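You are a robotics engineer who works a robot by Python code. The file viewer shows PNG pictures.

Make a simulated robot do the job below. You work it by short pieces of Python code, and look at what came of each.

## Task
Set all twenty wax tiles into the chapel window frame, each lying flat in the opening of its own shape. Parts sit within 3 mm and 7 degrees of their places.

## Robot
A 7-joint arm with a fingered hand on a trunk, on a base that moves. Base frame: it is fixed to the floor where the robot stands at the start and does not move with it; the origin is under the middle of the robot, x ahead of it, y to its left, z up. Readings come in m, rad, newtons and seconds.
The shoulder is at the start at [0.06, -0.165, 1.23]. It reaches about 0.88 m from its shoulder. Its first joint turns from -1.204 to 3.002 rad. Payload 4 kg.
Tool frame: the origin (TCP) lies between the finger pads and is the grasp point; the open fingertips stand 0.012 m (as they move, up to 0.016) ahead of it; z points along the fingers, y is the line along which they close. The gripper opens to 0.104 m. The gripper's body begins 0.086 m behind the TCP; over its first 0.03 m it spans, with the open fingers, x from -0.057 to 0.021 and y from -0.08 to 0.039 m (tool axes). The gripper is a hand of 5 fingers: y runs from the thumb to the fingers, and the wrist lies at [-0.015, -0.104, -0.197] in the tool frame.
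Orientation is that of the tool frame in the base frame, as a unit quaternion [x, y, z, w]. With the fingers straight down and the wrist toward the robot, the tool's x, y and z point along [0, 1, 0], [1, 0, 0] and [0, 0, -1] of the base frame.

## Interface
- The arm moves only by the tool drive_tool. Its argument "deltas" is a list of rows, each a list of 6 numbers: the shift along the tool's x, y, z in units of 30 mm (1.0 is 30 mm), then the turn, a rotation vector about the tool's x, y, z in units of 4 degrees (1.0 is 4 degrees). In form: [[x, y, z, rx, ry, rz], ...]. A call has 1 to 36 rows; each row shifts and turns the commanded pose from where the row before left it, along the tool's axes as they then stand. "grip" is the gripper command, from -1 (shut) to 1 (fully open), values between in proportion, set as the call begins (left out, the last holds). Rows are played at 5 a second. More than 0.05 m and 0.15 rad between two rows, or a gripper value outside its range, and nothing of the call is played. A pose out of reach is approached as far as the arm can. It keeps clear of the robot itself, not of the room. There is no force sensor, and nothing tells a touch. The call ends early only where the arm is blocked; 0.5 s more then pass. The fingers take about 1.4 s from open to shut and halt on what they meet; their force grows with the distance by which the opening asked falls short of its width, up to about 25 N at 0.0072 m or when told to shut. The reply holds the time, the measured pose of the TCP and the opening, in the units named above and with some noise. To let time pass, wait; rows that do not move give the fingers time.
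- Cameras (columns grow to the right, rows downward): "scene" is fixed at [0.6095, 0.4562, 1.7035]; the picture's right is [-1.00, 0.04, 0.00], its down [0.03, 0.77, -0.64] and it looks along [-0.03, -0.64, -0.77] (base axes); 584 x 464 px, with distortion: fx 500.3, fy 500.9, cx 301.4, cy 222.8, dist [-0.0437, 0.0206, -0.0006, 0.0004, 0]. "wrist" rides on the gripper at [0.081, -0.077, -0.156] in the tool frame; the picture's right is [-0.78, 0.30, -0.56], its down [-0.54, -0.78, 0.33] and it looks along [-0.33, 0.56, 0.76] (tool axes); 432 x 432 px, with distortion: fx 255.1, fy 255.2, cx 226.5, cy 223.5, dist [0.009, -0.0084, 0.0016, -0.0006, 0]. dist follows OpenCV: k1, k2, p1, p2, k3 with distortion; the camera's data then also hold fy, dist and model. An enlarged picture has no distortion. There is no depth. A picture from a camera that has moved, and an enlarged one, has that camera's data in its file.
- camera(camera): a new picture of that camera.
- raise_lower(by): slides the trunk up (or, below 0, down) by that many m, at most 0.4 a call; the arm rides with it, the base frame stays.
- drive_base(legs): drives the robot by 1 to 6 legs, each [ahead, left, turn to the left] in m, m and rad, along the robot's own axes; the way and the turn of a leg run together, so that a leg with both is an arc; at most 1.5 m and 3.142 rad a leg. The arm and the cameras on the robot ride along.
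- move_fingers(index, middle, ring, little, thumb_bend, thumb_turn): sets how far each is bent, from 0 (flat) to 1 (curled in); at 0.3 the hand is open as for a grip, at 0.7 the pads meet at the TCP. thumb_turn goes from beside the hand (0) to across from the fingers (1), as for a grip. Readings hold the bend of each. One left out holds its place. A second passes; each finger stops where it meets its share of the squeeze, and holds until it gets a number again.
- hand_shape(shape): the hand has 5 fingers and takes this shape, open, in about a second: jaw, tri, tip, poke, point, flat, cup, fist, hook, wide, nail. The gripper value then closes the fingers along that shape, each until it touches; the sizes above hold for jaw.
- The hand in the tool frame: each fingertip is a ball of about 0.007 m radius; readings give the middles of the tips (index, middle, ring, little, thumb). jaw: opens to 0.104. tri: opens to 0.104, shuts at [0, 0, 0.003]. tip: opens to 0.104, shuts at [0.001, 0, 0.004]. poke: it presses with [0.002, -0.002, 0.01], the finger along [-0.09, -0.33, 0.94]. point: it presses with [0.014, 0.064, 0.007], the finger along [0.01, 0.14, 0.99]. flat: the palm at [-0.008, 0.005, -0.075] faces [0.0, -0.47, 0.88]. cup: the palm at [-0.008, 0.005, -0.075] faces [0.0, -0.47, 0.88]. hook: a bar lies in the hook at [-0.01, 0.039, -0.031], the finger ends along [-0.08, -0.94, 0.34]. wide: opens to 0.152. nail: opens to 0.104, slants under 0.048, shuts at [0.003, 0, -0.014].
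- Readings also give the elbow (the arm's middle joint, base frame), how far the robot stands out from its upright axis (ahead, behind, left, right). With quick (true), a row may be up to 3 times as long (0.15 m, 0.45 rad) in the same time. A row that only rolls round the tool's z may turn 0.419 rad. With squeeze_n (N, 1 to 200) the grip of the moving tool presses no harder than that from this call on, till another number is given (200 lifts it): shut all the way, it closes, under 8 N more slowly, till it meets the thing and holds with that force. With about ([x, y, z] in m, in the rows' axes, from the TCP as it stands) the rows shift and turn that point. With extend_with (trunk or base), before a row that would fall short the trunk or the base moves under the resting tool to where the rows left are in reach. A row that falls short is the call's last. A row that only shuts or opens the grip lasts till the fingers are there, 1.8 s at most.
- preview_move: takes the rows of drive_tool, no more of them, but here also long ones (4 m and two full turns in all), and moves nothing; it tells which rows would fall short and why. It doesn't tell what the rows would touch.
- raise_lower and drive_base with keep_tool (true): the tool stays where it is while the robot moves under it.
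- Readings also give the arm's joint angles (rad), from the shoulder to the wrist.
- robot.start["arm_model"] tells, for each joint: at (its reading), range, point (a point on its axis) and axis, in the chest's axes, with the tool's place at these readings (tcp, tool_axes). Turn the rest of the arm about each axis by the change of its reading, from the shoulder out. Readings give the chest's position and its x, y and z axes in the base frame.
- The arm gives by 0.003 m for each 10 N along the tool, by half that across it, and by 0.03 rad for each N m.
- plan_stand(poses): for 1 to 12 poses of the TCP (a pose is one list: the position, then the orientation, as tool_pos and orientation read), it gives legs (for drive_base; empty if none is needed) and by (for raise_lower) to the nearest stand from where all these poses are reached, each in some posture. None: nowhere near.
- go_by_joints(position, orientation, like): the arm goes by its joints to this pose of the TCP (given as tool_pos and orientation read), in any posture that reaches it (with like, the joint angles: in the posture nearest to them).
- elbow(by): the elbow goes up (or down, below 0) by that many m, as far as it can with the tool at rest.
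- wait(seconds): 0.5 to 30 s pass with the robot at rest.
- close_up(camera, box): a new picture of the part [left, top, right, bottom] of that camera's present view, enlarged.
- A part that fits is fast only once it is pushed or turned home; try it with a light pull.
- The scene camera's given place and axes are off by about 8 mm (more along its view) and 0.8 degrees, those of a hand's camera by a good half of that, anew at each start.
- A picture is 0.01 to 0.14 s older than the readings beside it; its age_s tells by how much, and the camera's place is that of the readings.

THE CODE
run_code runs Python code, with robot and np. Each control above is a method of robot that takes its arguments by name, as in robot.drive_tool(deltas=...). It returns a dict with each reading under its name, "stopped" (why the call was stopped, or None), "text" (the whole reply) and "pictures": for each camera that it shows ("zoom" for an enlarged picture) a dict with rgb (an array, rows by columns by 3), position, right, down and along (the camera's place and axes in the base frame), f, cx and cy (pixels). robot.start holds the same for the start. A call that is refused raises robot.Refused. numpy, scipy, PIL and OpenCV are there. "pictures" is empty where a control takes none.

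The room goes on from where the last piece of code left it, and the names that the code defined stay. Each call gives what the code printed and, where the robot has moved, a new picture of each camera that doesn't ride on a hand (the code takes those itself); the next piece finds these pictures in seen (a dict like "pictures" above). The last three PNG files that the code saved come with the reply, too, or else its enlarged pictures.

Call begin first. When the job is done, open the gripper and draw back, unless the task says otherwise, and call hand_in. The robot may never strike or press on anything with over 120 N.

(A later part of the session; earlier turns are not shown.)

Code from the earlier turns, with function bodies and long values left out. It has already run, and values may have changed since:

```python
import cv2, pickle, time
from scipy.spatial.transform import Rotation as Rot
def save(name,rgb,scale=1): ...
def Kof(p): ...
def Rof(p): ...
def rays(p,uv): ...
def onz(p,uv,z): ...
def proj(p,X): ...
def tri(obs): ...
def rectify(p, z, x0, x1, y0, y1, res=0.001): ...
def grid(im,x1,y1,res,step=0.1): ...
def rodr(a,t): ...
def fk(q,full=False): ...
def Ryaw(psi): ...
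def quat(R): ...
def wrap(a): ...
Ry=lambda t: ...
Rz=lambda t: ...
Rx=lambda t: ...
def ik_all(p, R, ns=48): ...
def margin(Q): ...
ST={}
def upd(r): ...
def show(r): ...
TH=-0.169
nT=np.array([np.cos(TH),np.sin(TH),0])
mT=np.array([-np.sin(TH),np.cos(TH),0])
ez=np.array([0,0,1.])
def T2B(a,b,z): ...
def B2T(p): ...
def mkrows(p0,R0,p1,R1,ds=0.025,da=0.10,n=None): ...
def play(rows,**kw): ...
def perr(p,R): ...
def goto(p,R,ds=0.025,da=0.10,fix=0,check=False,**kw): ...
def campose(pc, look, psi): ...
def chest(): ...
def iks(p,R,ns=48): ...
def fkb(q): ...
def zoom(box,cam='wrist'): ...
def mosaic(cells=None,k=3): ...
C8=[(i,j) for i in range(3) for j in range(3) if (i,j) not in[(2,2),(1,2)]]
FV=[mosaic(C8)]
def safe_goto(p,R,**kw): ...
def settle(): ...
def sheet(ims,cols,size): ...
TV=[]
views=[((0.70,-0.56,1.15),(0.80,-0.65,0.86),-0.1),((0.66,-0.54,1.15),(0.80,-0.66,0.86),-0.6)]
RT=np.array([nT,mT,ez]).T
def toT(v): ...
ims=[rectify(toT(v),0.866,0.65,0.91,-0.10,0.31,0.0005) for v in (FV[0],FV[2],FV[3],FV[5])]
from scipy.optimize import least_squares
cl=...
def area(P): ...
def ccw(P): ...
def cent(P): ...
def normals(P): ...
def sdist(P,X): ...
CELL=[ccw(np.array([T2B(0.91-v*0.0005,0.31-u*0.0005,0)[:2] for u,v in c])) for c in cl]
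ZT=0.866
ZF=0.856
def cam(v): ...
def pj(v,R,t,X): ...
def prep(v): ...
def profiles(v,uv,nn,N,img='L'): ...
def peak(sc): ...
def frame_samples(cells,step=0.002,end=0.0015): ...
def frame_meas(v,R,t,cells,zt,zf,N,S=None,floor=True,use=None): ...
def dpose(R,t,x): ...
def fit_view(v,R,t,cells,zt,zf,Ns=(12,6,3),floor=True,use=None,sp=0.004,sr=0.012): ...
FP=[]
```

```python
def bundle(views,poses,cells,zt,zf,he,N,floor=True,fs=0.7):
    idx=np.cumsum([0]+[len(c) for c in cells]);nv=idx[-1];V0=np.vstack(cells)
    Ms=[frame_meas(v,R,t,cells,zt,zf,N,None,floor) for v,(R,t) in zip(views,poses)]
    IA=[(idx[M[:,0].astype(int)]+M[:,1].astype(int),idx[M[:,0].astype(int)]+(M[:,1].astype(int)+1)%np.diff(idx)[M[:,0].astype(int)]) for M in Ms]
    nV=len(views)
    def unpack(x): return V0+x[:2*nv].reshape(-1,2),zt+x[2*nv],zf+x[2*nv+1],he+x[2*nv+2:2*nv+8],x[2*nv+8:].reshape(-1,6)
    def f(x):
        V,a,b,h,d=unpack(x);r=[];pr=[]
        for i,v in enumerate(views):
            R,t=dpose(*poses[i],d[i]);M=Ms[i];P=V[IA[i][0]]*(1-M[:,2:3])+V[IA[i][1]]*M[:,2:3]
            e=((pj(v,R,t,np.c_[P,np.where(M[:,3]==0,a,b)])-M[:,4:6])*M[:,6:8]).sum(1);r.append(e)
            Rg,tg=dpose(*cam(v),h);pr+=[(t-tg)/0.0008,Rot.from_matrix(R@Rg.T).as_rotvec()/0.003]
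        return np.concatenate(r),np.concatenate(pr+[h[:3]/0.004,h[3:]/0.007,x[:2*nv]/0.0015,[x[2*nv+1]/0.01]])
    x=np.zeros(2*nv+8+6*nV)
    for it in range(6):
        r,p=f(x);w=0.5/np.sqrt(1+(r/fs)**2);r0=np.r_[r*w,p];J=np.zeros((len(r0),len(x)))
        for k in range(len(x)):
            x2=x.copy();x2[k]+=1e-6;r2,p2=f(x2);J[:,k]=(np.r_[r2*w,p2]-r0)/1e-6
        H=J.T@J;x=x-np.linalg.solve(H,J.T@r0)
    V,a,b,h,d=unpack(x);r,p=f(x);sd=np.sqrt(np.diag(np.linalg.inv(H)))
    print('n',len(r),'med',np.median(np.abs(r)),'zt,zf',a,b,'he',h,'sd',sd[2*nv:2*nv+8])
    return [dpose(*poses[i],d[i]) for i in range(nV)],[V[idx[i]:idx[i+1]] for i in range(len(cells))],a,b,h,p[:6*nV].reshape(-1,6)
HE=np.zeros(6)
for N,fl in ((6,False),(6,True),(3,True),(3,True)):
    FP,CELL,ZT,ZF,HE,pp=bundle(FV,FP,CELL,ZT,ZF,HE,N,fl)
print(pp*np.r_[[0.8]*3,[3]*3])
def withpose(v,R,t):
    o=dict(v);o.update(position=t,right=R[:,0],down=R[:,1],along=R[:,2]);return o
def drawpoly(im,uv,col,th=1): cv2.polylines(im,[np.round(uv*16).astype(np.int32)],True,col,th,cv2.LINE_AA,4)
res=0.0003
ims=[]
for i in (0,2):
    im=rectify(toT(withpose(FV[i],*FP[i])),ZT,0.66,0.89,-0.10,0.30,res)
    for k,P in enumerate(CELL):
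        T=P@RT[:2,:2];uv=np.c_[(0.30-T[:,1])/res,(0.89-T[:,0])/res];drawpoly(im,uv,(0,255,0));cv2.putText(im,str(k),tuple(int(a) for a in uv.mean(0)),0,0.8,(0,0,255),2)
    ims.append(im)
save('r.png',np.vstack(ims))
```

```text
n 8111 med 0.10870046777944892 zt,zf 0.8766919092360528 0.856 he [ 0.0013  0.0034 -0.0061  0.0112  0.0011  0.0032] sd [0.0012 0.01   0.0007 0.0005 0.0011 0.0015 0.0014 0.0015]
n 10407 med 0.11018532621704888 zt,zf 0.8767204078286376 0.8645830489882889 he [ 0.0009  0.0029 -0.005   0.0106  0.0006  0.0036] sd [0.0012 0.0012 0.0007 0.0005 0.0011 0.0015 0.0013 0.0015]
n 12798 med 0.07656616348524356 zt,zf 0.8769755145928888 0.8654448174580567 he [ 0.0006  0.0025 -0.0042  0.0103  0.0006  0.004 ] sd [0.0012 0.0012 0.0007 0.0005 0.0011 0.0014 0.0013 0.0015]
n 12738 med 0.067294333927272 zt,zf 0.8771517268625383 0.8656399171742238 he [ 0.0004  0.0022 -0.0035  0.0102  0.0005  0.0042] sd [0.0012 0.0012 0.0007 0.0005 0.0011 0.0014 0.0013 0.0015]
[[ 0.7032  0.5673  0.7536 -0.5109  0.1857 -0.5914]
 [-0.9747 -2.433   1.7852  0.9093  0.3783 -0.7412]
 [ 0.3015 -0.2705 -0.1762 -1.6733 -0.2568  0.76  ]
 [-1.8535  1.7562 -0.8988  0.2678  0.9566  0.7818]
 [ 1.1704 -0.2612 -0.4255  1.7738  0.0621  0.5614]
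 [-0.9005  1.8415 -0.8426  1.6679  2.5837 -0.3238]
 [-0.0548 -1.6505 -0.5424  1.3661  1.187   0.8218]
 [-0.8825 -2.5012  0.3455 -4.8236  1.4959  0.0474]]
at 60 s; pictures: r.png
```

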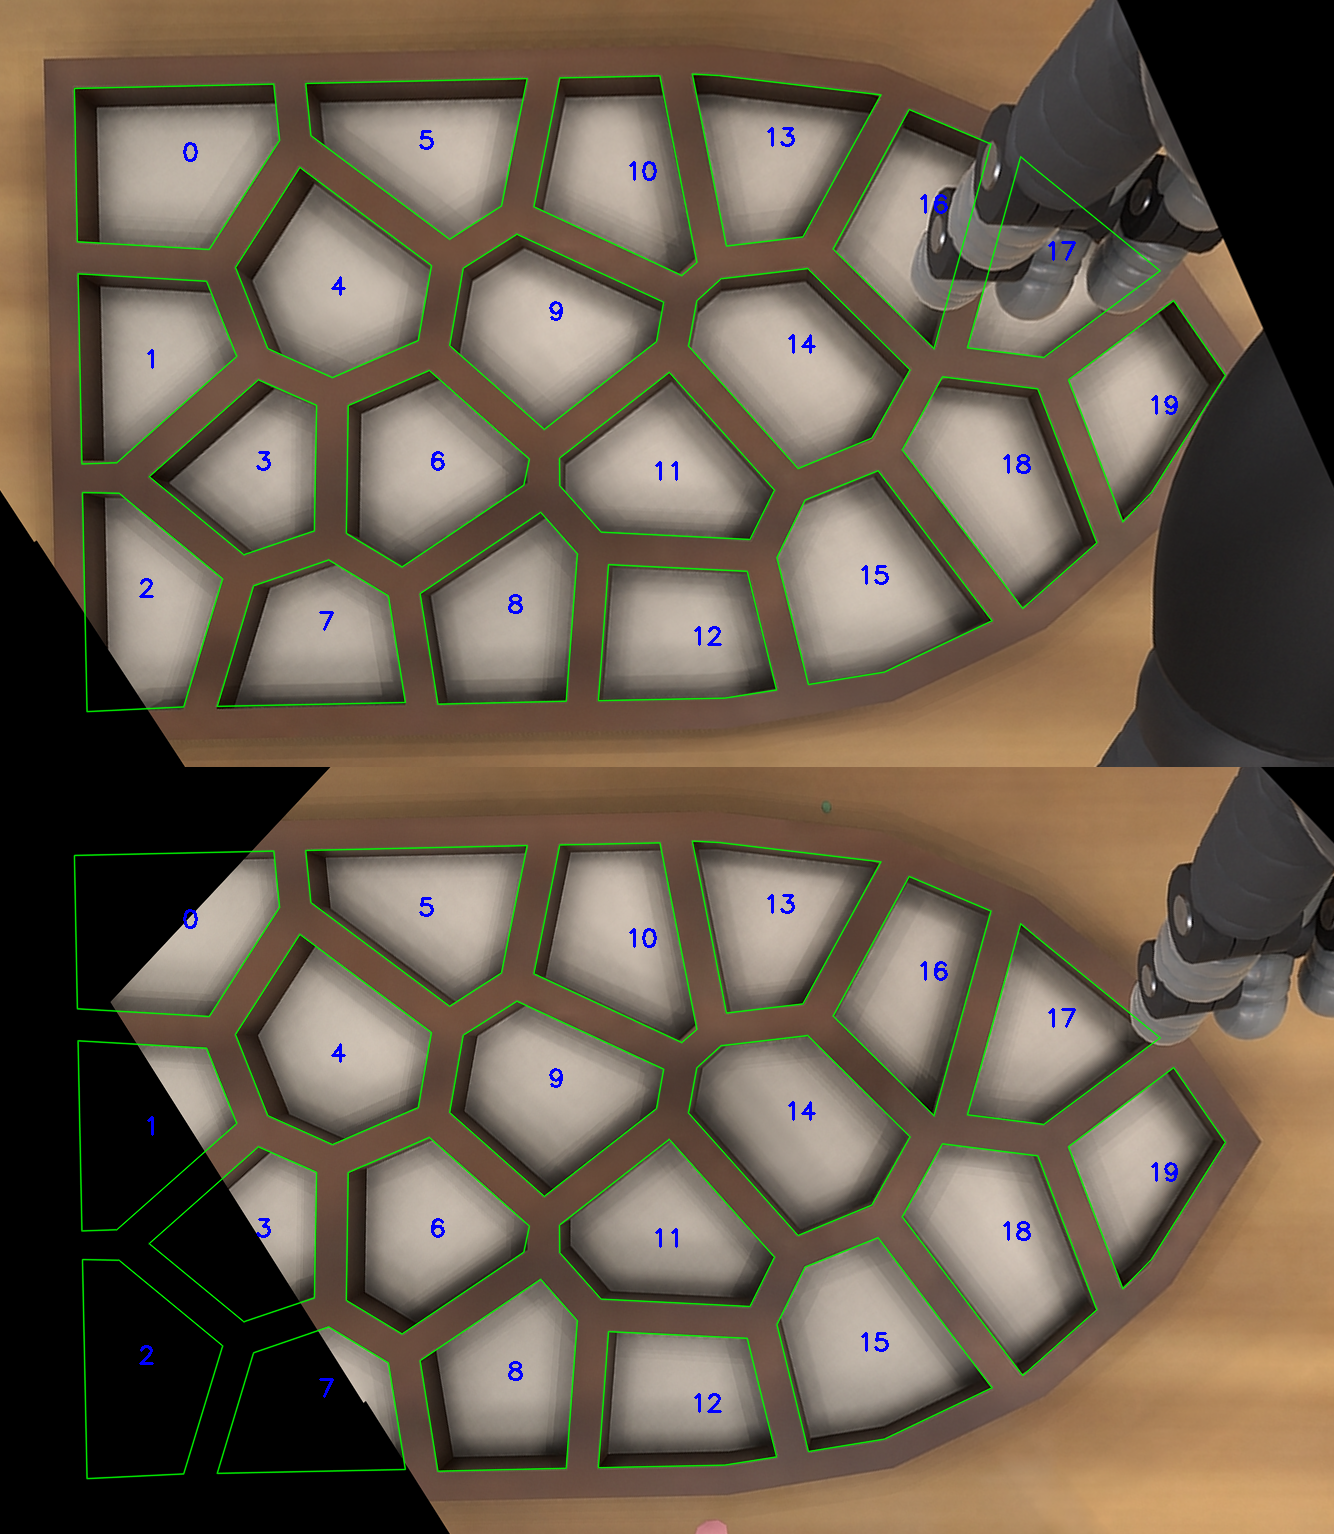

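```python
CELL[17]=np.delete(CELL[17],int(np.argmin([abs(np.cross(*[ (CELL[17][(i+j)%5]-CELL[17][(i+j-1)%5])/np.linalg.norm(CELL[17][(i+j)%5]-CELL[17][(i+j-1)%5]) for j in (0,1)])) for i in range(5)])),0) if False else CELL[17]
for it in range(4): FP,CELL,ZT,ZF,HE,pp=bundle(FV,FP,CELL,ZT,ZF,HE,3,True)
print([np.round(normals(P)[1]*1000,1).tolist() for P in CELL])
# hand mask for the open jaw in the 3x mosaic
HM=np.zeros((1296,1296),np.uint8)
cv2.fillPoly(HM,[np.array([(685,620),(725,575),(790,548),(880,520),(1296,500),(1296,1296),(880,1296),(880,1030),(760,1085),(710,1130),(600,1160),(540,1150),(542,1080),(600,990),(690,950),(730,880),(800,790),(870,750),(860,715),(800,720),(735,690),(690,655)],np.int32)],1)
HUE={'red':(345,368),'pink':(340,368),'orange':(12,34),'yellow':(36,60),'green':(80,150),'blue':(195,228),'purple':(255,300)}
def colmask(rgb,c):
    h=cv2.cvtColor(cv2.GaussianBlur(rgb,(0,0),0.8).astype(np.float32)/255,cv2.COLOR_RGB2HSV);H,S,V=h[...,0],h[...,1],h[...,2]
    lo,hi=HUE[c];m=(((H-lo)%360)<=hi-lo)&(S*V>0.07)&(S>0.17)
    if c=='red':m&=S>0.55
    if c=='pink':m&=(S<0.55)&(V>0.3)
    if c in('orange','yellow'):m&=S>0.5
    return m
def camc(v): return dpose(*cam(v),HE)
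DET=[]
for vi,v in enumerate(TV):
    R,t=camc(v);vv=withpose(v,R,t)
    bad=cv2.dilate(((HM>0)|~v['valid']).astype(np.uint8),np.ones((7,7)));bad[:4]=1;bad[-4:]=1;bad[:,:4]=1
    for c in HUE:
        m=cv2.morphologyEx(colmask(v['rgb'],c).astype(np.uint8),cv2.MORPH_OPEN,np.ones((5,5)))
        for ct in cv2.findContours(m,cv2.RETR_EXTERNAL,cv2.CHAIN_APPROX_NONE)[0]:
            if cv2.contourArea(ct)<4000: continue
            if bad[ct[:,0,1],ct[:,0,0]].any(): continue
            h=cv2.convexHull(ct)
            if cv2.contourArea(ct)<0.93*cv2.contourArea(h): continue
            P=onz(vv,h[:,0].astype(float),0.875);T=B2T(P.mean(0))
            if 0.54<T[0]<0.91 and -0.66<T[1]<-0.12: DET.append(dict(v=vi,c=c,uv=h[:,0].astype(float),xy=cent(P[:,:2])))
TL=[]
for d in DET:
    for t in TL:
        if t['c']==d['c'] and np.linalg.norm(t['xy']-d['xy'])<0.025: t['d'].append(d);break
    else: TL.append(dict(c=d['c'],xy=d['xy'],d=[d]))
TL.sort(key=lambda t:-B2T(np.r_[t['xy'],0])[1])
for i,t in enumerate(TL): print(i,t['c'],B2T(np.r_[t['xy'],0])[:2],[d['v'] for d in t['d']])
```

```text
n 12692 med 0.06561450871041394 zt,zf 0.8772755245432403 0.8657910750029576 he [ 0.0002  0.002  -0.0029  0.0102  0.0005  0.0045] sd [0.0012 0.0012 0.0007 0.0005 0.0011 0.0014 0.0013 0.0015]
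n 12673 med 0.0648004341783881 zt,zf 0.8773945261102088 0.8659362106541367 he [-0.      0.0018 -0.0023  0.0101  0.0004  0.0047] sd [0.0012 0.0012 0.0007 0.0005 0.0011 0.0014 0.0013 0.0015]
n 12640 med 0.06397552062603473 zt,zf 0.8775085374861707 0.8660742809855209 he [-0.0002  0.0016 -0.0018  0.0101  0.0004  0.0049] sd [0.0012 0.0012 0.0007 0.0005 0.0011 0.0014 0.0013 0.0015]
n 12597 med 0.06350796686893681 zt,zf 0.8776102850913362 0.8661967918083952 he [-0.0003  0.0015 -0.0014  0.01    0.0003  0.0051] sd [0.0012 0.0012 0.0007 0.0005 0.0011 0.0014 0.0013 0.0015]
[[39.3, 38.6, 16.9, 59.4, 45.7], [9.9, 48.4, 24.1, 38.3, 56.9], [28.8, 39.8, 40.0, 10.9, 65.1], [22.1, 37.4, 18.9, 43.4, 36.5], [21.1, 27.8, 22.6, 48.9, 35.4, 26.0], [51.5, 18.3, 38.7, 65.9, 15.6], [19.3, 43.1, 8.2, 40.1, 26.3, 38.0], [56.0, 32.1, 20.7, 23.6, 37.5], [38.2, 44.0, 16.5, 43.3, 33.3], [37.6, 42.4, 11.9, 48.1, 18.9, 23.4], [48.5, 6.2, 56.2, 29.8, 39.1], [18.5, 44.3, 16.4, 47.0, 41.4, 8.2], [37.8, 15.4, 36.3, 41.4, 40.6], [22.9, 48.3, 48.5, 8.0, 52.1], [48.9, 23.7, 23.3, 42.8, 26.0, 9.8, 13.6], [38.9, 22.9, 35.4, 56.0, 23.4, 19.1], [42.2, 63.2, 26.4, 47.3], [22.9, 43.1, 47.2, 6.4, 59.0], [59.2, 29.4, 49.1, 28.6, 24.8], [45.2, 11.8, 41.6, 27.0, 39.2]]
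0 yellow [ 0.6593 -0.1738] [0, 5]
1 green [ 0.576  -0.2123] [0, 5]
2 green [ 0.7438 -0.2256] [0, 1, 5]
3 blue [ 0.8559 -0.2392] [0, 1, 2, 5]
4 pink [ 0.6528 -0.2493] [0, 1, 5]
5 purple [ 0.7646 -0.3009] [1, 2, 3, 4, 5]
6 orange [ 0.5782 -0.3362] [1, 5]
7 red [ 0.679  -0.3552] [1, 2, 3, 4]
8 orange [ 0.7658 -0.3575] [2, 3, 4]
9 blue [ 0.858  -0.3741] [2, 3, 4]
10 blue [ 0.6655 -0.4222] [2, 3, 4]
11 green [ 0.573  -0.4304] [2, 3]
12 yellow [ 0.7446 -0.4849] [2, 3, 4, 6, 7]
13 orange [ 0.8568 -0.4894] [3, 4, 6, 7]
14 pink [ 0.6791 -0.5182] [4, 6, 7]
15 yellow [ 0.5882 -0.5349] [1, 3, 4]
16 red [ 0.7537 -0.575 ] [6, 7]
17 purple [ 0.6919 -0.5939] [4, 6, 7]
18 purple [ 0.8492 -0.5971] [6, 7]
19 red [ 0.5711 -0.6081] [4]
at 60 s; pictures: none, as the robot has not moved
```

```python
def R2(t): return np.array([[np.cos(t),-np.sin(t)],[np.sin(t),np.cos(t)]])
def bundle(views,poses,cells,zt,zf,he,N,floor=True,fs=0.5):
    idx=np.cumsum([0]+[len(c) for c in cells]);nv=idx[-1];V0=np.vstack(cells);c0=V0.mean(0)
    Ms=[frame_meas(v,R,t,cells,zt,zf,N,None,floor) for v,(R,t) in zip(views,poses)]
    IA=[(idx[M[:,0].astype(int)]+M[:,1].astype(int),idx[M[:,0].astype(int)]+(M[:,1].astype(int)+1)%np.diff(idx)[M[:,0].astype(int)]) for M in Ms]
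    nV=len(views)
    def unpack(x): return (V0-c0+x[:2*nv].reshape(-1,2))@R2(x[-1]).T*(1+x[-2])+c0+x[-4:-2],zt+x[2*nv],zf+x[2*nv+1],he+x[2*nv+2:2*nv+8],x[2*nv+8:-4].reshape(-1,6)
    def f(x):
        V,a,b,h,d=unpack(x);r=[];pr=[]
        for i,v in enumerate(views):
            R,t=dpose(*poses[i],d[i]);M=Ms[i];P=V[IA[i][0]]*(1-M[:,2:3])+V[IA[i][1]]*M[:,2:3]
            e=((pj(v,R,t,np.c_[P,np.where(M[:,3]==0,a,b)])-M[:,4:6])*M[:,6:8]).sum(1);r.append(e)
            Rg,tg=dpose(*cam(v),h);pr+=[(t-tg)/0.0013,Rot.from_matrix(R@Rg.T).as_rotvec()/0.002]
        return np.concatenate(r),np.concatenate(pr+[h[:3]/0.003,h[3:]/0.007,x[:2*nv]/0.0015])
    x=np.zeros(2*nv+8+6*nV+4)
    for it in range(5):
        r,p=f(x);w=1/np.sqrt(1+(r/fs)**2);r0=np.r_[r*w,p];J=np.zeros((len(r0),len(x)))
        for k in range(len(x)):
            x2=x.copy();x2[k]+=1e-6;r2,p2=f(x2);J[:,k]=(np.r_[r2*w,p2]-r0)/1e-6
        H=J.T@J;x=x-np.linalg.solve(H,J.T@r0)
    V,a,b,h,d=unpack(x);r,p=f(x);sd=np.sqrt(np.diag(np.linalg.inv(H)))
    print('n',len(r),'med',np.median(np.abs(r)),'zt,zf',a,b,'he',h,'sd',sd[2*nv:2*nv+8],'scale',x[-2],sd[-2])
    return [dpose(*poses[i],d[i]) for i in range(nV)],[V[idx[i]:idx[i+1]] for i in range(len(cells))],a,b,h,p[:6*nV].reshape(-1,6)
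for it in range(2): FP,CELL,ZT,ZF,HE,pp=bundle(FV,FP,CELL,ZT,ZF,HE,3,True)
print(pp*np.r_[[1.3]*3,[2]*3])
# bar widths
bw=[]
for i,P in enumerate(CELL):
    n,L=normals(P)
    for e in range(len(P)):
        if L[e]<0.02: continue
        m=(P[e]+P[(e+1)%len(P)])/2
        for j,Q in enumerate(CELL):
            if j<=i: continue
            n2,L2=normals(Q)
            for g in range(len(Q)):
                if n[e]@n2[g]<-0.999 and L2[g]>0.02 and 0<(Q[g]-m)@n[e]<0.012: bw.append(((Q[g]+Q[(g+1)%len(Q)])/2-m)@n[e])
print(np.round(np.array(bw)*1000,2),np.mean(bw))
print('width',[abs((cent(CELL[0])*0+CELL[0]-CELL[2][0])@normals(CELL[2])[0][0]).max()])
def inset(P,c):
    n,L=normals(P);d=(n*P).sum(1)-c
    Q=np.array([[-1,-1],[1,-1],[1,1],[-1,1]])*0.2+P.mean(0)
    for nn,dd in zip(n,d):
        s=Q@nn-dd;o=[]
        for i in range(len(Q)):
            j=(i+1)%len(Q)
            if s[i]<=0:o.append(Q[i])
            if s[i]*s[j]<0:o.append(Q[i]+(Q[j]-Q[i])*s[i]/(s[i]-s[j]))
        Q=np.array(o)
    return Q
PH=np.radians(np.arange(0,360,4));DIR=np.c_[np.cos(PH),np.sin(PH)]
def sil(P,t,zt,zb,zr):
    A=t[:2]+(P-t[:2])*(t[2]-zr)/(t[2]-zt);B=t[:2]+(P-t[:2])*(t[2]-zr)/(t[2]-zb);return (np.vstack([A,B])@DIR.T).max(0)
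for t in TL:
    for d in t['d']:
        R,tt=camc(TV[d['v']]);d['t']=tt;d['h']=(onz(withpose(TV[d['v']],R,tt),d['uv'],0.875)[:,:2]@DIR.T).max(0)
PRJ=np.eye(len(DIR))-DIR@np.linalg.pinv(DIR)
SHP=[inset(P,0.0015)-cent(P) for P in CELL]
cost=np.zeros((20,20));ang=np.zeros((20,20))
for i,t in enumerate(TL):
    for k in range(20):
        best=[]
        for th in np.radians(np.arange(0,360,3)):
            P=SHP[k]@R2(th).T+t['xy'];e=[PRJ@(d['h']-sil(P,d['t'],0.885,0.863,0.875)) for d in t['d']];best.append(np.sqrt(np.mean(np.square(e))))
        cost[i,k]=min(best);ang[i,k]=np.radians(3*np.argmin(best))
from scipy.optimize import linear_sum_assignment
ri,ci=linear_sum_assignment(cost)
for i,k in zip(ri,ci):
    o=np.argsort(cost[i])[:3];print(i,TL[i]['c'],'->',k,np.round(np.degrees(wrap(ang[i,k]))),[(int(j),round(cost[i,j]*1000,2)) for j in o]);TL[i].update(k=int(k),th=ang[i,k])
```

```text
n 12594 med 0.05332487405659584 zt,zf 0.8812616472863692 0.8701714354403192 he [-0.0007  0.0007  0.0039  0.0089  0.0008  0.0072] sd [0.002  0.0021 0.0011 0.0008 0.0022 0.0014 0.0009 0.0022] scale -0.02883938613583943 0.009652615193225373
n 12179 med 0.05338120237647577 zt,zf 0.8813513642914784 0.870266374901736 he [-0.0007  0.0007  0.004   0.0087  0.0008  0.0074] sd [0.002  0.0021 0.0011 0.0008 0.0022 0.0014 0.0009 0.0022] scale -0.0006156939943799208 0.009941070475717741
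[[ 0.5762 -0.1743  0.0764 -1.009  -0.4099 -0.8394]
 [-0.6375 -0.6452  0.9939  2.0784  0.1782 -0.7514]
 [-0.9412  0.7959 -0.008  -0.0808 -0.0132  0.4274]
 [-0.7733  1.0339 -0.2794 -0.3213  0.1482  0.3443]
 [ 1.0548  0.1823 -0.0848  1.1079  0.3793  0.3035]
 [-0.1214  0.8164 -0.5429  0.2561  1.2903 -0.9768]
 [ 1.2788 -0.6638 -0.4242  1.5342 -0.1303  0.5603]
 [-0.4365 -1.3452  0.2692 -2.0546  1.5592  0.5696]]
[9.21 9.16 9.19 9.19 9.16 9.24 9.3  9.19 9.2  9.18 9.23 9.19 9.24 9.26 9.19 9.21 9.23 9.2  9.26 9.25 9.21 9.27 9.22 9.23 9.27 9.22 9.17 9.21 9.24 9.22 9.31
 9.21] 0.009219684291208246
width [np.float64(0.17953106516840275)]
0 yellow -> 0 -87.0 [(0, np.float64(0.71)), (14, np.float64(2.71)), (15, np.float64(3.5))]
1 green -> 3 51.0 [(3, np.float64(0.46)), (7, np.float64(2.43)), (6, np.float64(2.54))]
2 green -> 10 63.0 [(10, np.float64(0.52)), (2, np.float64(1.67)), (16, np.float64(1.89))]
3 blue -> 14 -48.0 [(14, np.float64(0.59)), (0, np.float64(2.41)), (18, np.float64(2.74))]
4 pink -> 6 147.0 [(6, np.float64(0.89)), (4, np.float64(1.53)), (9, np.float64(1.99))]
5 purple -> 12 78.0 [(12, np.float64(0.63)), (8, np.float64(2.07)), (4, np.float64(2.38))]
6 orange -> 11 -111.0 [(11, np.float64(0.8)), (9, np.float64(2.21)), (4, np.float64(2.39))]
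7 red -> 15 96.0 [(15, np.float64(0.46)), (9, np.float64(2.61)), (5, np.float64(3.14))]
8 orange -> 19 93.0 [(19, np.float64(0.67)), (10, np.float64(2.39)), (16, np.float64(2.69))]
9 blue -> 2 -75.0 [(2, np.float64(0.68)), (16, np.float64(1.77)), (10, np.float64(2.03))]
10 blue -> 5 75.0 [(5, np.float64(0.8)), (14, np.float64(3.06)), (15, np.float64(3.15))]
11 green -> 18 153.0 [(18, np.float64(0.58)), (14, np.float64(2.51)), (2, np.float64(2.87))]
12 yellow -> 16 96.0 [(16, np.float64(0.81)), (2, np.float64(1.41)), (10, np.float64(1.74))]
13 orange -> 4 159.0 [(4, np.float64(0.49)), (6, np.float64(1.74)), (9, np.float64(2.25))]
14 pink -> 13 96.0 [(13, np.float64(0.95)), (17, np.float64(2.17)), (15, np.float64(2.54))]
15 yellow -> 9 30.0 [(9, np.float64(0.88)), (10, np.float64(2.18)), (14, np.float64(2.52))]
16 red -> 1 93.0 [(1, np.float64(0.35)), (8, np.float64(1.65)), (10, np.float64(2.11))]
17 purple -> 7 15.0 [(7, np.float64(1.06)), (6, np.float64(1.84)), (4, np.float64(2.1))]
18 purple -> 17 30.0 [(17, np.float64(0.44)), (13, np.float64(1.79)), (6, np.float64(2.45))]
19 red -> 8 -168.0 [(8, np.float64(0.64)), (1, np.float64(1.67)), (9, np.float64(2.01))]
at 60 s; pictures: none, as the robot has not moved
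```

```python
def tile_meas(v,R,t,P,Rt,pt,h,N,col=None,step=0.002,sides=True):
    # P: 2D polygon in the tile frame, top face at z=0, bottom at z=-h; Rt,pt tile pose in the frame where the camera is R,t
    prep(v);n,L=normals(P);tc=Rt.T@(t-pt);vis=((tc[:2]-P)*n).sum(1)>0
    Xs=[];Ts=[];Os=[];K=[]
    for e in range(len(P)):
        e2=(e+1)%len(P);m=int((L[e]-0.003)/step)
        tg=np.r_[(P[e2]-P[e])/L[e],0]
        for s in (0.0015+(np.arange(m)+0.5)/max(m,1)*(L[e]-0.003))/L[e]:
            x=P[e]*(1-s)+P[e2]*s
            Xs.append(np.r_[x,0]);Ts.append(tg);Os.append(np.r_[n[e],0]);K.append((1 if vis[e] else 0,e))
            if vis[e] and sides: Xs.append(np.r_[x,-h]);Ts.append(tg);Os.append(np.r_[n[e],0]);K.append((2,e))
        if sides and vis[e]!=vis[e-1]:
            for z in np.arange(0.002,h-0.001,step): Xs.append(np.r_[P[e],-z]);Ts.append(ez);Os.append(np.r_[n[e-1 if vis[e] else e]*1.0,0]+np.r_[(P[e]-P[e2])/L[e] if vis[e] else (P[e]-P[e-1])/L[e-1],0]);K.append((3,e))
    Xl=np.array(Xs);K=np.array(K);X=Xl@Rt.T+pt;tg=np.array(Ts)@Rt.T;O=np.array(Os)@Rt.T
    uv=pj(v,R,t,X);d=pj(v,R,t,X+1e-4*tg)-uv;d/=np.linalg.norm(d,axis=1)[:,None];nn=np.c_[d[:,1],-d[:,0]]
    c0=pj(v,R,t,pt[None]);nn*=np.sign(((uv-c0)*nn).sum(1))[:,None]
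    wpx=np.abs(((pj(v,R,t,(Xl*[1,1,0])@Rt.T+pt)-pj(v,R,t,(Xl*[1,1,0]-[0,0,h])@Rt.T+pt))*nn).sum(1))
    M=N+4;pr,ok=profiles(v,uv,nn,M,'F')
    GL=(pr[:,2:]-pr[:,:-2])[:,3:-3]
    ch=pr-pr.mean(2,keepdims=True)
    if col is None:
        q=pj(v,R,t,np.c_[P*0.5,np.zeros(len(P))]@Rt.T+pt).astype(np.float32);col=np.median(cv2.remap(v['F'],q[None,:,0],q[None,:,1],cv2.INTER_LINEAR)[0],0)
    cu=col/np.linalg.norm(col)
    sc=np.linalg.norm(GL,axis=2)
    sc=sc*np.exp(-0.5*(np.arange(-N,N+1)/(1.5*N))**2)
    # inner side must have the tile's colour
    def like(a):
        a=a/np.linalg.norm(a,axis=-1,keepdims=True).clip(1e-6);return np.linalg.norm(a-cu,axis=-1)
    sat=np.linalg.norm(cu-cu.mean());lk=like(pr);tol=max(0.07,0.45*sat)
    ins=lk[:,1:2*N+2]<tol;outs=lk[:,7:2*N+8]
    br=np.linalg.norm(pr,axis=2)
    g=np.where((K[:,0]==1)[:,None],ins&(outs<1.5*tol),ins&((outs>0.6*tol)|(br[:,7:2*N+8]<0.7*br[:,1:2*N+2])))
    gs=cv2.dilate(g.astype(np.uint8),np.ones((1,3)))>0
    s,b,k=peak(sc*gs);ok&=b>np.where(K[:,0]==1,9,12);ok&=g[np.arange(len(k)),k]
    ok&=~np.isin(K[:,0],(1,2))|(wpx>max(4,N*1.0))
    ok&=(k>1)&(k<2*N-1)|(N<4)
    m=uv+nn*(s-N)[:,None]
    return np.c_[K,m,nn,Xl,np.array(Os)[:,:2]][ok],len(ok)
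def draw_tile(im,v,R,t,P,Rt,pt,h,off=(0,0),sc=1,col=(0,255,0)):
    a=(pj(v,R,t,np.c_[P,np.zeros(len(P))]@Rt.T+pt)-off+0.5)*sc-0.5;b=(pj(v,R,t,np.c_[P,np.full(len(P),-h)]@Rt.T+pt)-off+0.5)*sc-0.5
    drawpoly(im,a,col);n,L=normals(P);vis=(((Rt.T@(t-pt))[:2]-P)*n).sum(1)>0
    for e in range(len(P)):
        if vis[e]: e2=(e+1)%len(P);drawpoly(im,np.array([a[e],b[e],b[e2],a[e2]]),col)
ims=[]
for ti,vi in [(13,6),(18,7),(9,4),(7,4),(3,5),(2,5)]:
    v=TV[vi];R,t=camc(v);c=pj(v,R,t,np.r_[TL[ti]['xy'],0.877][None])[0].astype(int);x0,y0=max(0,c[0]-120),max(0,c[1]-120)
    ims.append(cv2.resize(v['rgb'][y0:y0+240,x0:x0+240],None,fx=2,fy=2,interpolation=cv2.INTER_CUBIC))
save('m.png',sheet(ims,3,480))
```

```text
at 60 s; pictures: m.png
```

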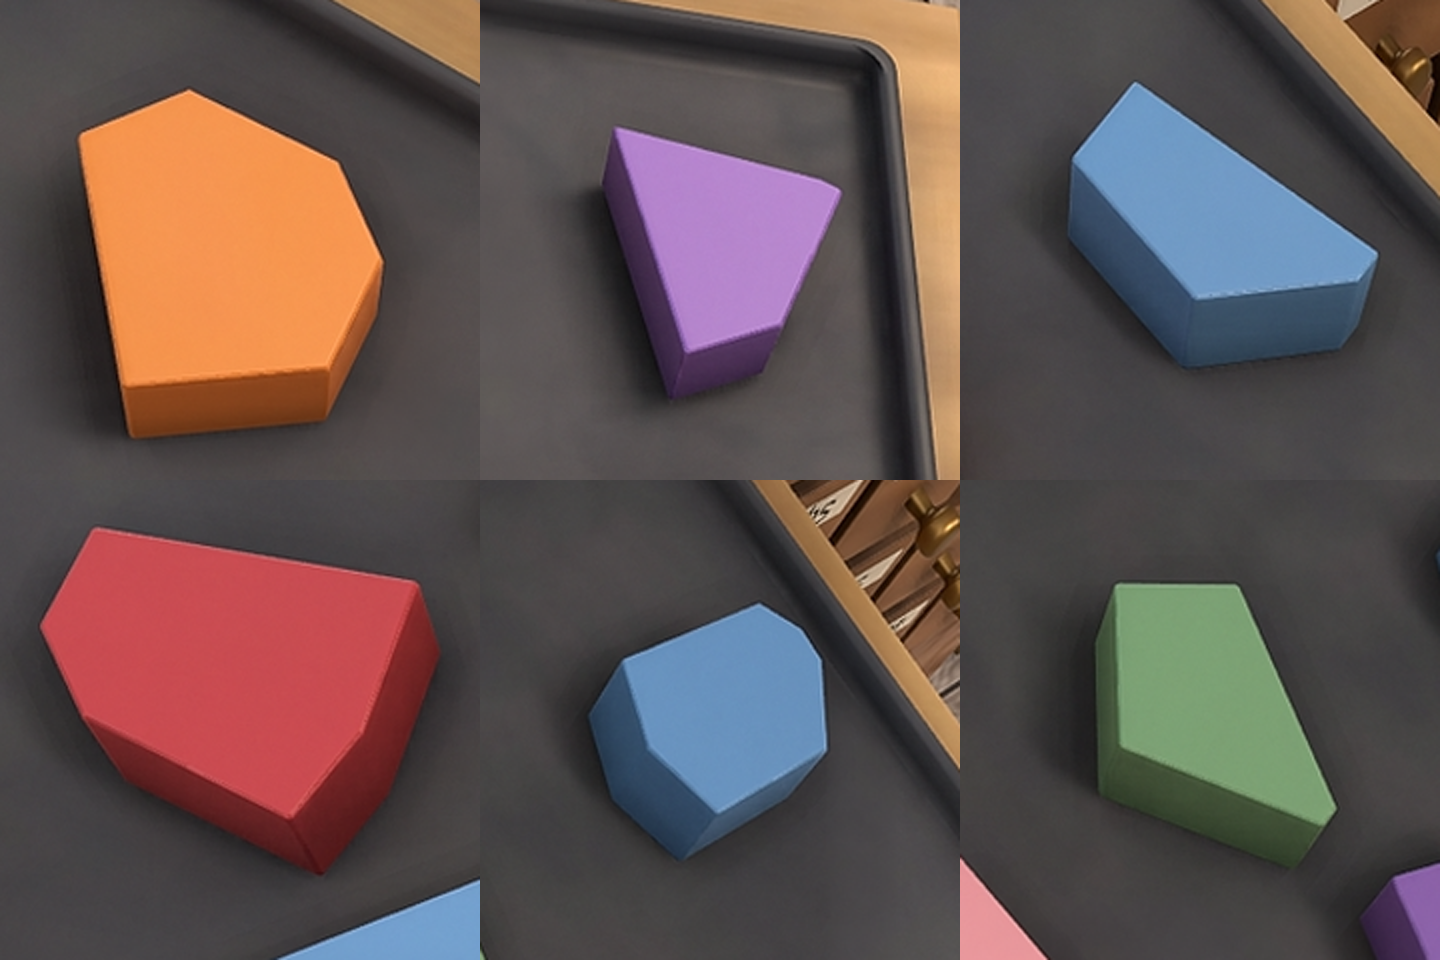

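```python
CC=[cent(P) for P in CELL]
def unpackT(x): return x[0],x[1],x[2],x[3:63].reshape(20,3),x[63:].reshape(-1,6)
def rayz(v,R,t,uv,z):
    d=np.c_[(uv-[v['cx'],v['cy']])/v['f'],np.ones(len(uv))]@R.T;return t+d*((z-t[2])/d[:,2])[:,None]
def fT(x):
    c,zt,h,tp,d=unpackT(x);r=[];CP=[dpose(*camc(v),d[i]) for i,v in enumerate(TV)]
    for i,t in enumerate(TL):
        P=(inset(CELL[t['k']],c)-CC[t['k']])@R2(tp[i,2]).T+tp[i,:2]
        for q in t['d']:
            R,tt=CP[q['v']];hh=(rayz(TV[q['v']],R,tt,q['uv'],0.875)[:,:2]@DIR.T).max(0)
            r.append((hh-sil(P,tt,zt,zt-h,0.875))[::2]/0.001)
    return np.r_[np.concatenate(r),(d/np.r_[[0.0013]*3,[0.002]*3]).ravel()]
x0=np.r_[0.0015,0.887,0.02,np.array([np.r_[t['xy'],t['th']] for t in TL]).ravel(),np.zeros(6*len(TV))]
def gn(f,x,it=5,eps=1e-6):
    for _ in range(it):
        r=f(x);J=np.zeros((len(r),len(x)))
        for k in range(len(x)):
            x2=x.copy();x2[k]+=eps;J[:,k]=(f(x2)-r)/eps
        x=x-np.linalg.lstsq(J,r,rcond=None)[0]
    return x,f(x),J
xs,r,J=gn(fT,x0,4);print(xs[:3],np.sqrt(np.mean(r**2)));print(xs[63:].reshape(-1,6)*1000)
for it,N in enumerate((5,3,3)):
    c0,zt,h0,tp,d=unpackT(xs);CP=[dpose(*camc(v),d[i]) for i,v in enumerate(TV)];MS=[]
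    for i,t in enumerate(TL):
        for q in t['d']:
            M,nn=tile_meas(TV[q['v']],*CP[q['v']],inset(CELL[t['k']],c0)-CC[t['k']],Rz(tp[i,2]),np.r_[tp[i,:2],zt],h0,N);MS.append((i,q['v'],M[M[:,0]<3],nn))
    def fE(x,raw=False):
        c,zt,h,tp,d=unpackT(x);r=[];CP=[dpose(*camc(v),d[i]) for i,v in enumerate(TV)]
        for i,vi,M,_ in MS:
            X=np.c_[M[:,6:8]-M[:,9:11]*(c-c0),M[:,8]*h/h0]@Rz(tp[i,2]).T+np.r_[tp[i,:2],zt]
            r.append(((pj(TV[vi],*CP[vi],X)-M[:,2:4])*M[:,4:6]).sum(1))
        r=np.concatenate(r)
        if raw: return r
        return np.r_[r*wts,(d/np.r_[[0.0013]*3,[0.002]*3]).ravel()]
    for _ in range(3):
        wts=1/np.sqrt(1+(fE(xs,True)/0.7)**2);xs,r,J=gn(fE,xs,1)
    rr=fE(xs,True);K=np.concatenate([M[:,0] for _,_,M,_ in MS])
    print(xs[:3],len(rr),sum(m[3] for m in MS),np.median(np.abs(rr)),[np.median(rr[K==k]) for k in range(3)],np.sqrt(np.diag(np.linalg.inv(J.T@J)))[:3])
print(xs[63:].reshape(-1,6)*1000)
CLR,ZTT,HT,tp,d=unpackT(xs);TP=[dpose(*camc(v),d[i]) for i,v in enumerate(TV)]
for i,t in enumerate(TL): t['xy']=tp[i,:2].copy();t['th']=wrap(tp[i,2])
SHP=[inset(P,CLR)-c for P,c in zip(CELL,CC)]
im=TV[4]['rgb'].copy()
for t in TL: draw_tile(im,TV[4],*TP[4],SHP[t['k']],Rz(t['th']),np.r_[t['xy'],ZTT],HT)
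save('m.png',im[:,:900])
```

```text
[0.0012 0.8885 0.0184] 0.4240543619734853
[[-0.7942 -0.9914  0.881   1.7377  0.4769  0.0838]
 [-0.5214  0.0655  1.1743 -0.2652 -0.4912  1.2599]
 [ 0.2409 -0.4425 -0.487  -0.1017 -0.8998 -0.9681]
 [ 0.2345  0.9408 -0.1428 -1.1996 -0.5519  0.3515]
 [-1.2001  0.4488  1.35    1.0958 -1.4627 -0.0261]
 [ 0.2722 -0.6937 -0.1976  0.5693 -1.4869  0.0958]
 [ 0.0177  0.2023 -0.1347  0.5629  0.1864 -1.3939]
 [ 1.2152 -0.222   0.6447 -0.0407  1.2717  0.1053]]
[0.0008 0.8858 0.0191] 4850 7066 0.1435431972543761 [np.float64(-0.012615635209976307), np.float64(0.1313868453960977), np.float64(-0.07104866819641445)] [0.     0.0006 0.0001]
[0.0008 0.8857 0.0191] 5334 7324 0.11395839544246054 [np.float64(-0.012713441491029239), np.float64(0.11357927219533118), np.float64(-0.048754769536521164)] [0.     0.0006 0.0001]
[0.0008 0.8857 0.0191] 5333 7324 0.11328440187966148 [np.float64(-0.012356165403276186), np.float64(0.10948278312312287), np.float64(-0.0463946920297215)] [0.     0.0006 0.0001]
[[-2.0458 -1.6154 -0.2998  3.5428 -0.2529  0.8331]
 [-0.5914 -1.5922  0.2623  1.1688 -1.2623  1.5176]
 [ 0.795  -0.6954 -1.0652  1.8299 -0.4693 -0.1373]
 [ 0.4126  1.5848 -0.5557 -0.1677 -0.0667  0.4163]
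 [-0.5781  1.3804  1.0607  0.737  -0.0742 -0.697 ]
 [-1.0797 -1.2936 -1.377  -0.3613 -0.8521  0.1337]
 [ 1.1066  0.228   0.6211  1.579   1.3472 -0.4943]
 [ 2.3164  0.2117  1.5477  2.731   0.8485  0.2225]]
at 60 s; pictures: m.png
```

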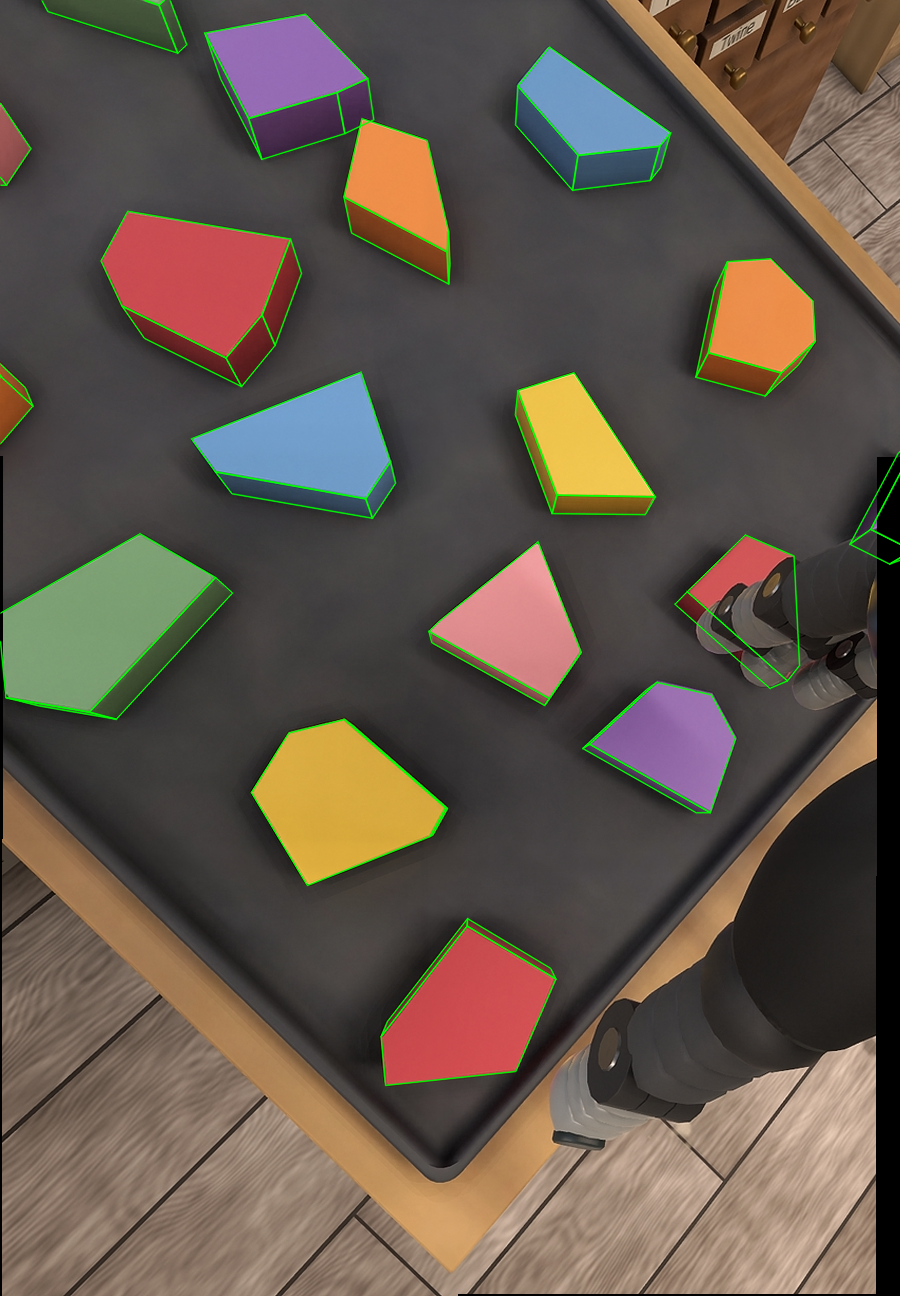

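```python
pickle.dump((CELL,ZT,ZF,HE,[{k:v for k,v in t.items() if k!='d'} for t in TL]),open('model0.pk','wb'))
safe_goto(T2B(0.68,-0.25,1.08),Ryaw(TH+0.3))
safe_goto(T2B(0.74,0.0,1.07),Ryaw(TH+0.5));print(ST['joint angles'])
KV=[]
C4=[(0,0),(0,1),(1,0),(1,1),(2,0),(2,1)]
for by in (0.11,-0.12,-0.12,0.13):
    r=upd(robot.raise_lower(by=by));settle();settle();v=mosaic(C4);v['chest']=np.array(ST['chest position']);v['trunk']=ST['trunk travel left (down, up)'];KV.append(v)
    R,t,n,e,x=fit_view(v,*camc(v),CELL,ZT,ZF,Ns=(12,6,3,3));v['fit']=(R,t)
    print(ST['tool_pos'],v['chest'],v['trunk'],ST['joint angles'],camc(v)[1],t,n,e)
```

```text
[1.426, 0.604, -1.497, 1.908, 0.965, -1.164, 0.887]
[0.7325, -0.1229, 1.1813] [ 0.1975 -0.0555  1.4091] [-0.905, 0.005] [1.442, 0.604, -1.506, 1.909, 0.976, -1.162, 0.892] [ 0.6322 -0.0716  1.3317] [ 0.6337 -0.0717  1.3364] 1662 0.050809536628739216
[0.7316, -0.1237, 1.0605] [ 0.1967 -0.055   1.2896] [-0.785, 0.125] [1.443, 0.604, -1.508, 1.909, 0.977, -1.161, 0.892] [ 0.6334 -0.0718  1.2131] [ 0.6335 -0.0722  1.2146] 1877 0.04731099733895432
[0.7319, -0.1229, 0.9405] [ 0.1966 -0.0548  1.1661] [-0.665, 0.245] [1.449, 0.604, -1.51, 1.909, 0.981, -1.161, 0.892] [ 0.6326 -0.0721  1.092 ] [ 0.6331 -0.0719  1.0918] 1748 0.05718348719387408
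[0.7327, -0.1231, 1.0702] [ 0.1987 -0.0539  1.3   ] [-0.795, 0.115] [1.44, 0.604, -1.508, 1.908, 0.974, -1.161, 0.892] [ 0.6331 -0.071   1.2234] [ 0.6337 -0.0721  1.2243] 1862 0.05038579817235206
at 79 s; pictures: scene, 262_zoom.png, 263_zoom.png, 264_zoom.png
```

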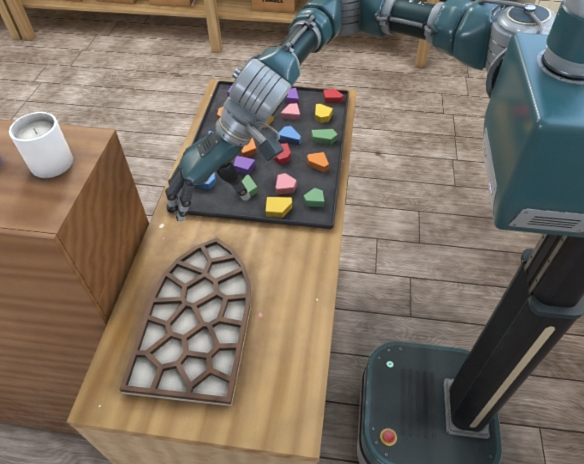

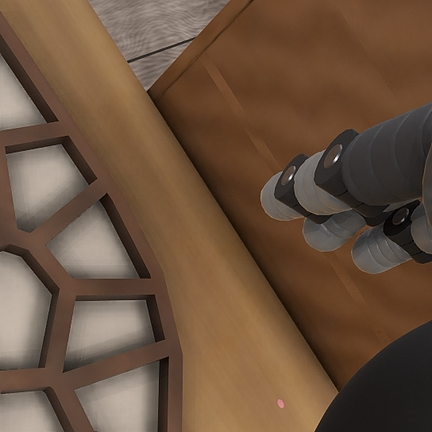

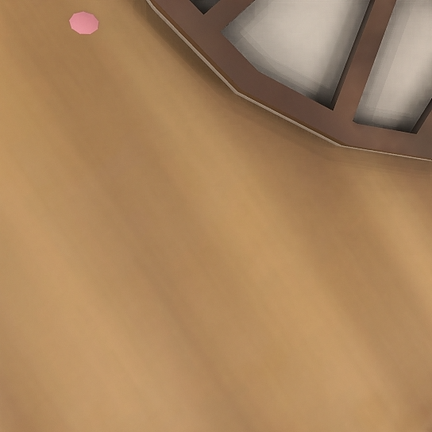

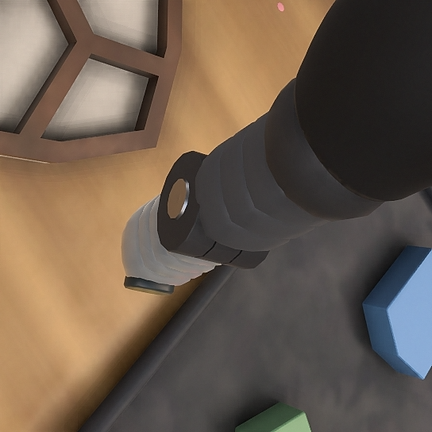

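```python
import inspect
src=None
def bundle(views,poses,cells,zt,zf,he,N,floor=True,fs=0.5,scale=0.0,ssd=0.001):
    idx=np.cumsum([0]+[len(c) for c in cells]);nv=idx[-1];V0=np.vstack(cells);c0=V0.mean(0)
    Ms=[frame_meas(v,R,t,cells,zt,zf,N,None,floor) for v,(R,t) in zip(views,poses)]
    IA=[(idx[M[:,0].astype(int)]+M[:,1].astype(int),idx[M[:,0].astype(int)]+(M[:,1].astype(int)+1)%np.diff(idx)[M[:,0].astype(int)]) for M in Ms]
    nV=len(views)
    def unpack(x): return (V0-c0+x[:2*nv].reshape(-1,2))@R2(x[-1]).T*(1+x[-2])+c0+x[-4:-2],zt+x[2*nv],zf+x[2*nv+1],he+x[2*nv+2:2*nv+8],x[2*nv+8:-4].reshape(-1,6)
    def f(x):
        V,a,b,h,d=unpack(x);r=[];pr=[]
        for i,v in enumerate(views):
            R,t=dpose(*poses[i],d[i]);M=Ms[i];P=V[IA[i][0]]*(1-M[:,2:3])+V[IA[i][1]]*M[:,2:3]
            e=((pj(v,R,t,np.c_[P,np.where(M[:,3]==0,a,b)])-M[:,4:6])*M[:,6:8]).sum(1);r.append(e)
            Rg,tg=dpose(*cam(v),h);pr+=[(t-tg)/0.0013,Rot.from_matrix(R@Rg.T).as_rotvec()/0.002]
        return np.concatenate(r),np.concatenate(pr+[h[:3]/[0.004,0.004,0.007],h[3:]/0.008,x[:2*nv]/0.0003,[(x[-2]-scale)/ssd]])
    x=np.zeros(2*nv+8+6*nV+4)
    for it in range(4):
        r,p=f(x);w=1/np.sqrt(1+(r/fs)**2) if it else np.ones(len(r))/np.sqrt(1+(r/fs)**2);r0=np.r_[r*w,p];J=np.zeros((len(r0),len(x)))
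        for k in range(len(x)):
            x2=x.copy();x2[k]+=1e-6;r2,p2=f(x2);J[:,k]=(np.r_[r2*w,p2]-r0)/1e-6
        H=J.T@J;x=x-np.linalg.solve(H,J.T@r0)
    V,a,b,h,d=unpack(x);r,p=f(x);sd=np.sqrt(np.diag(np.linalg.inv(H)))
    print('n',len(r),'med',np.median(np.abs(r)),'zt,zf',a,b,'he',h,'sd',sd[2*nv:2*nv+8],'scale',x[-2],sd[-2])
    return [dpose(*poses[i],d[i]) for i in range(nV)],[V[idx[i]:idx[i+1]] for i in range(len(cells))],a,b,h,p[:6*nV].reshape(-1,6)
AV=FV+KV;AP=FP+[v['fit'] for v in KV]
AP,CELL2,ZT2,ZF2,HE2,pp=bundle(AV,AP,CELL,ZT,ZF,HE,3,True,scale=-0.02,ssd=0.0003)
print(pp*np.r_[[1.3]*3,[2]*3]);print(np.sqrt(area(CELL2[3])/area(CELL[3])))
# camera in the tool frame, averaged
Rs=[v['tR'].T@Rof(v) for v in AV+TV];ts=[v['tR'].T@(v['position']-v['tp']) for v in AV+TV]
RCg=Rot.from_matrix(Rs).mean().as_matrix();PCg=np.mean(ts,0);print(PCg,np.std(ts,0),RCg.T)
RC,PC=dpose(RCg,PCg,HE2);print(PC)
def tips_overlay(z,RC,PC,sc=2):
    im=cv2.resize(z['rgb'],None,fx=sc,fy=sc,interpolation=cv2.INTER_CUBIC)
    for tp_ in np.array(ST['fingertips']):
        d=tp_-PC;u=np.cross(d,ez);u/=np.linalg.norm(u);w_=np.cross(d,u);w_/=np.linalg.norm(w_)
        ring=tp_+0.007*(np.outer(np.cos(PH),u)+np.outer(np.sin(PH),w_));drawpoly(im,(pj(z,RC,PC,ring)+0.5)*sc-0.5,(0,255,0))
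    return im
z1=zoom([220,170,300,250]);z2=zoom([160,320,240,400])
save('m.png',np.hstack([tips_overlay(z1,RC,PC,1.5),tips_overlay(z2,RC,PC,1.5)]))
```

```text
n 19328 med 0.05129893991947089 zt,zf 0.8820192831745183 0.8711585156849933 he [-0.0017  0.0011  0.0091  0.0087  0.001   0.0073] sd [0.0016 0.0016 0.0011 0.0008 0.0014 0.0013 0.0009 0.0019] scale -0.019994963414584448 0.00029956698337736345
[[ 0.6318 -0.9408 -0.3597 -0.9062 -0.5224 -0.6982]
 [-0.2149  0.1495  0.5348  2.2033  0.1021 -0.6068]
 [-1.0863  1.5651 -0.408   0.0623 -0.1236  0.5017]
 [-0.1921  0.9252 -0.1856 -0.2617  0.1369  0.4359]
 [ 0.6181  0.4679  0.1152  1.1845  0.2871  0.4941]
 [-0.517   0.2421 -0.3354  0.3548  1.3326 -0.7997]
 [ 0.8343 -0.2639 -0.2236  1.5351 -0.0079  0.7417]
 [-0.154  -0.6531  0.0631 -1.9981  1.2339  0.7797]
 [ 0.7665 -0.2161  0.6814 -1.1239  0.5205 -0.6478]
 [-0.5675 -0.3985  0.0084  0.2593  1.0659 -0.0561]
 [-0.0717  0.1817  0.8054 -0.2604 -0.8358 -0.6725]
 [-0.0473 -1.0589 -0.6961  0.0256 -0.4536 -0.0141]]
0.9799522264016167
[ 0.0815 -0.0783 -0.1561] [0.0011 0.0008 0.0008] [[-0.7761  0.2958 -0.557 ]
 [-0.5346 -0.7772  0.3321]
 [-0.3346  0.5554  0.7613]]
[ 0.0792 -0.0746 -0.1479]
at 79 s; pictures: m.png
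```

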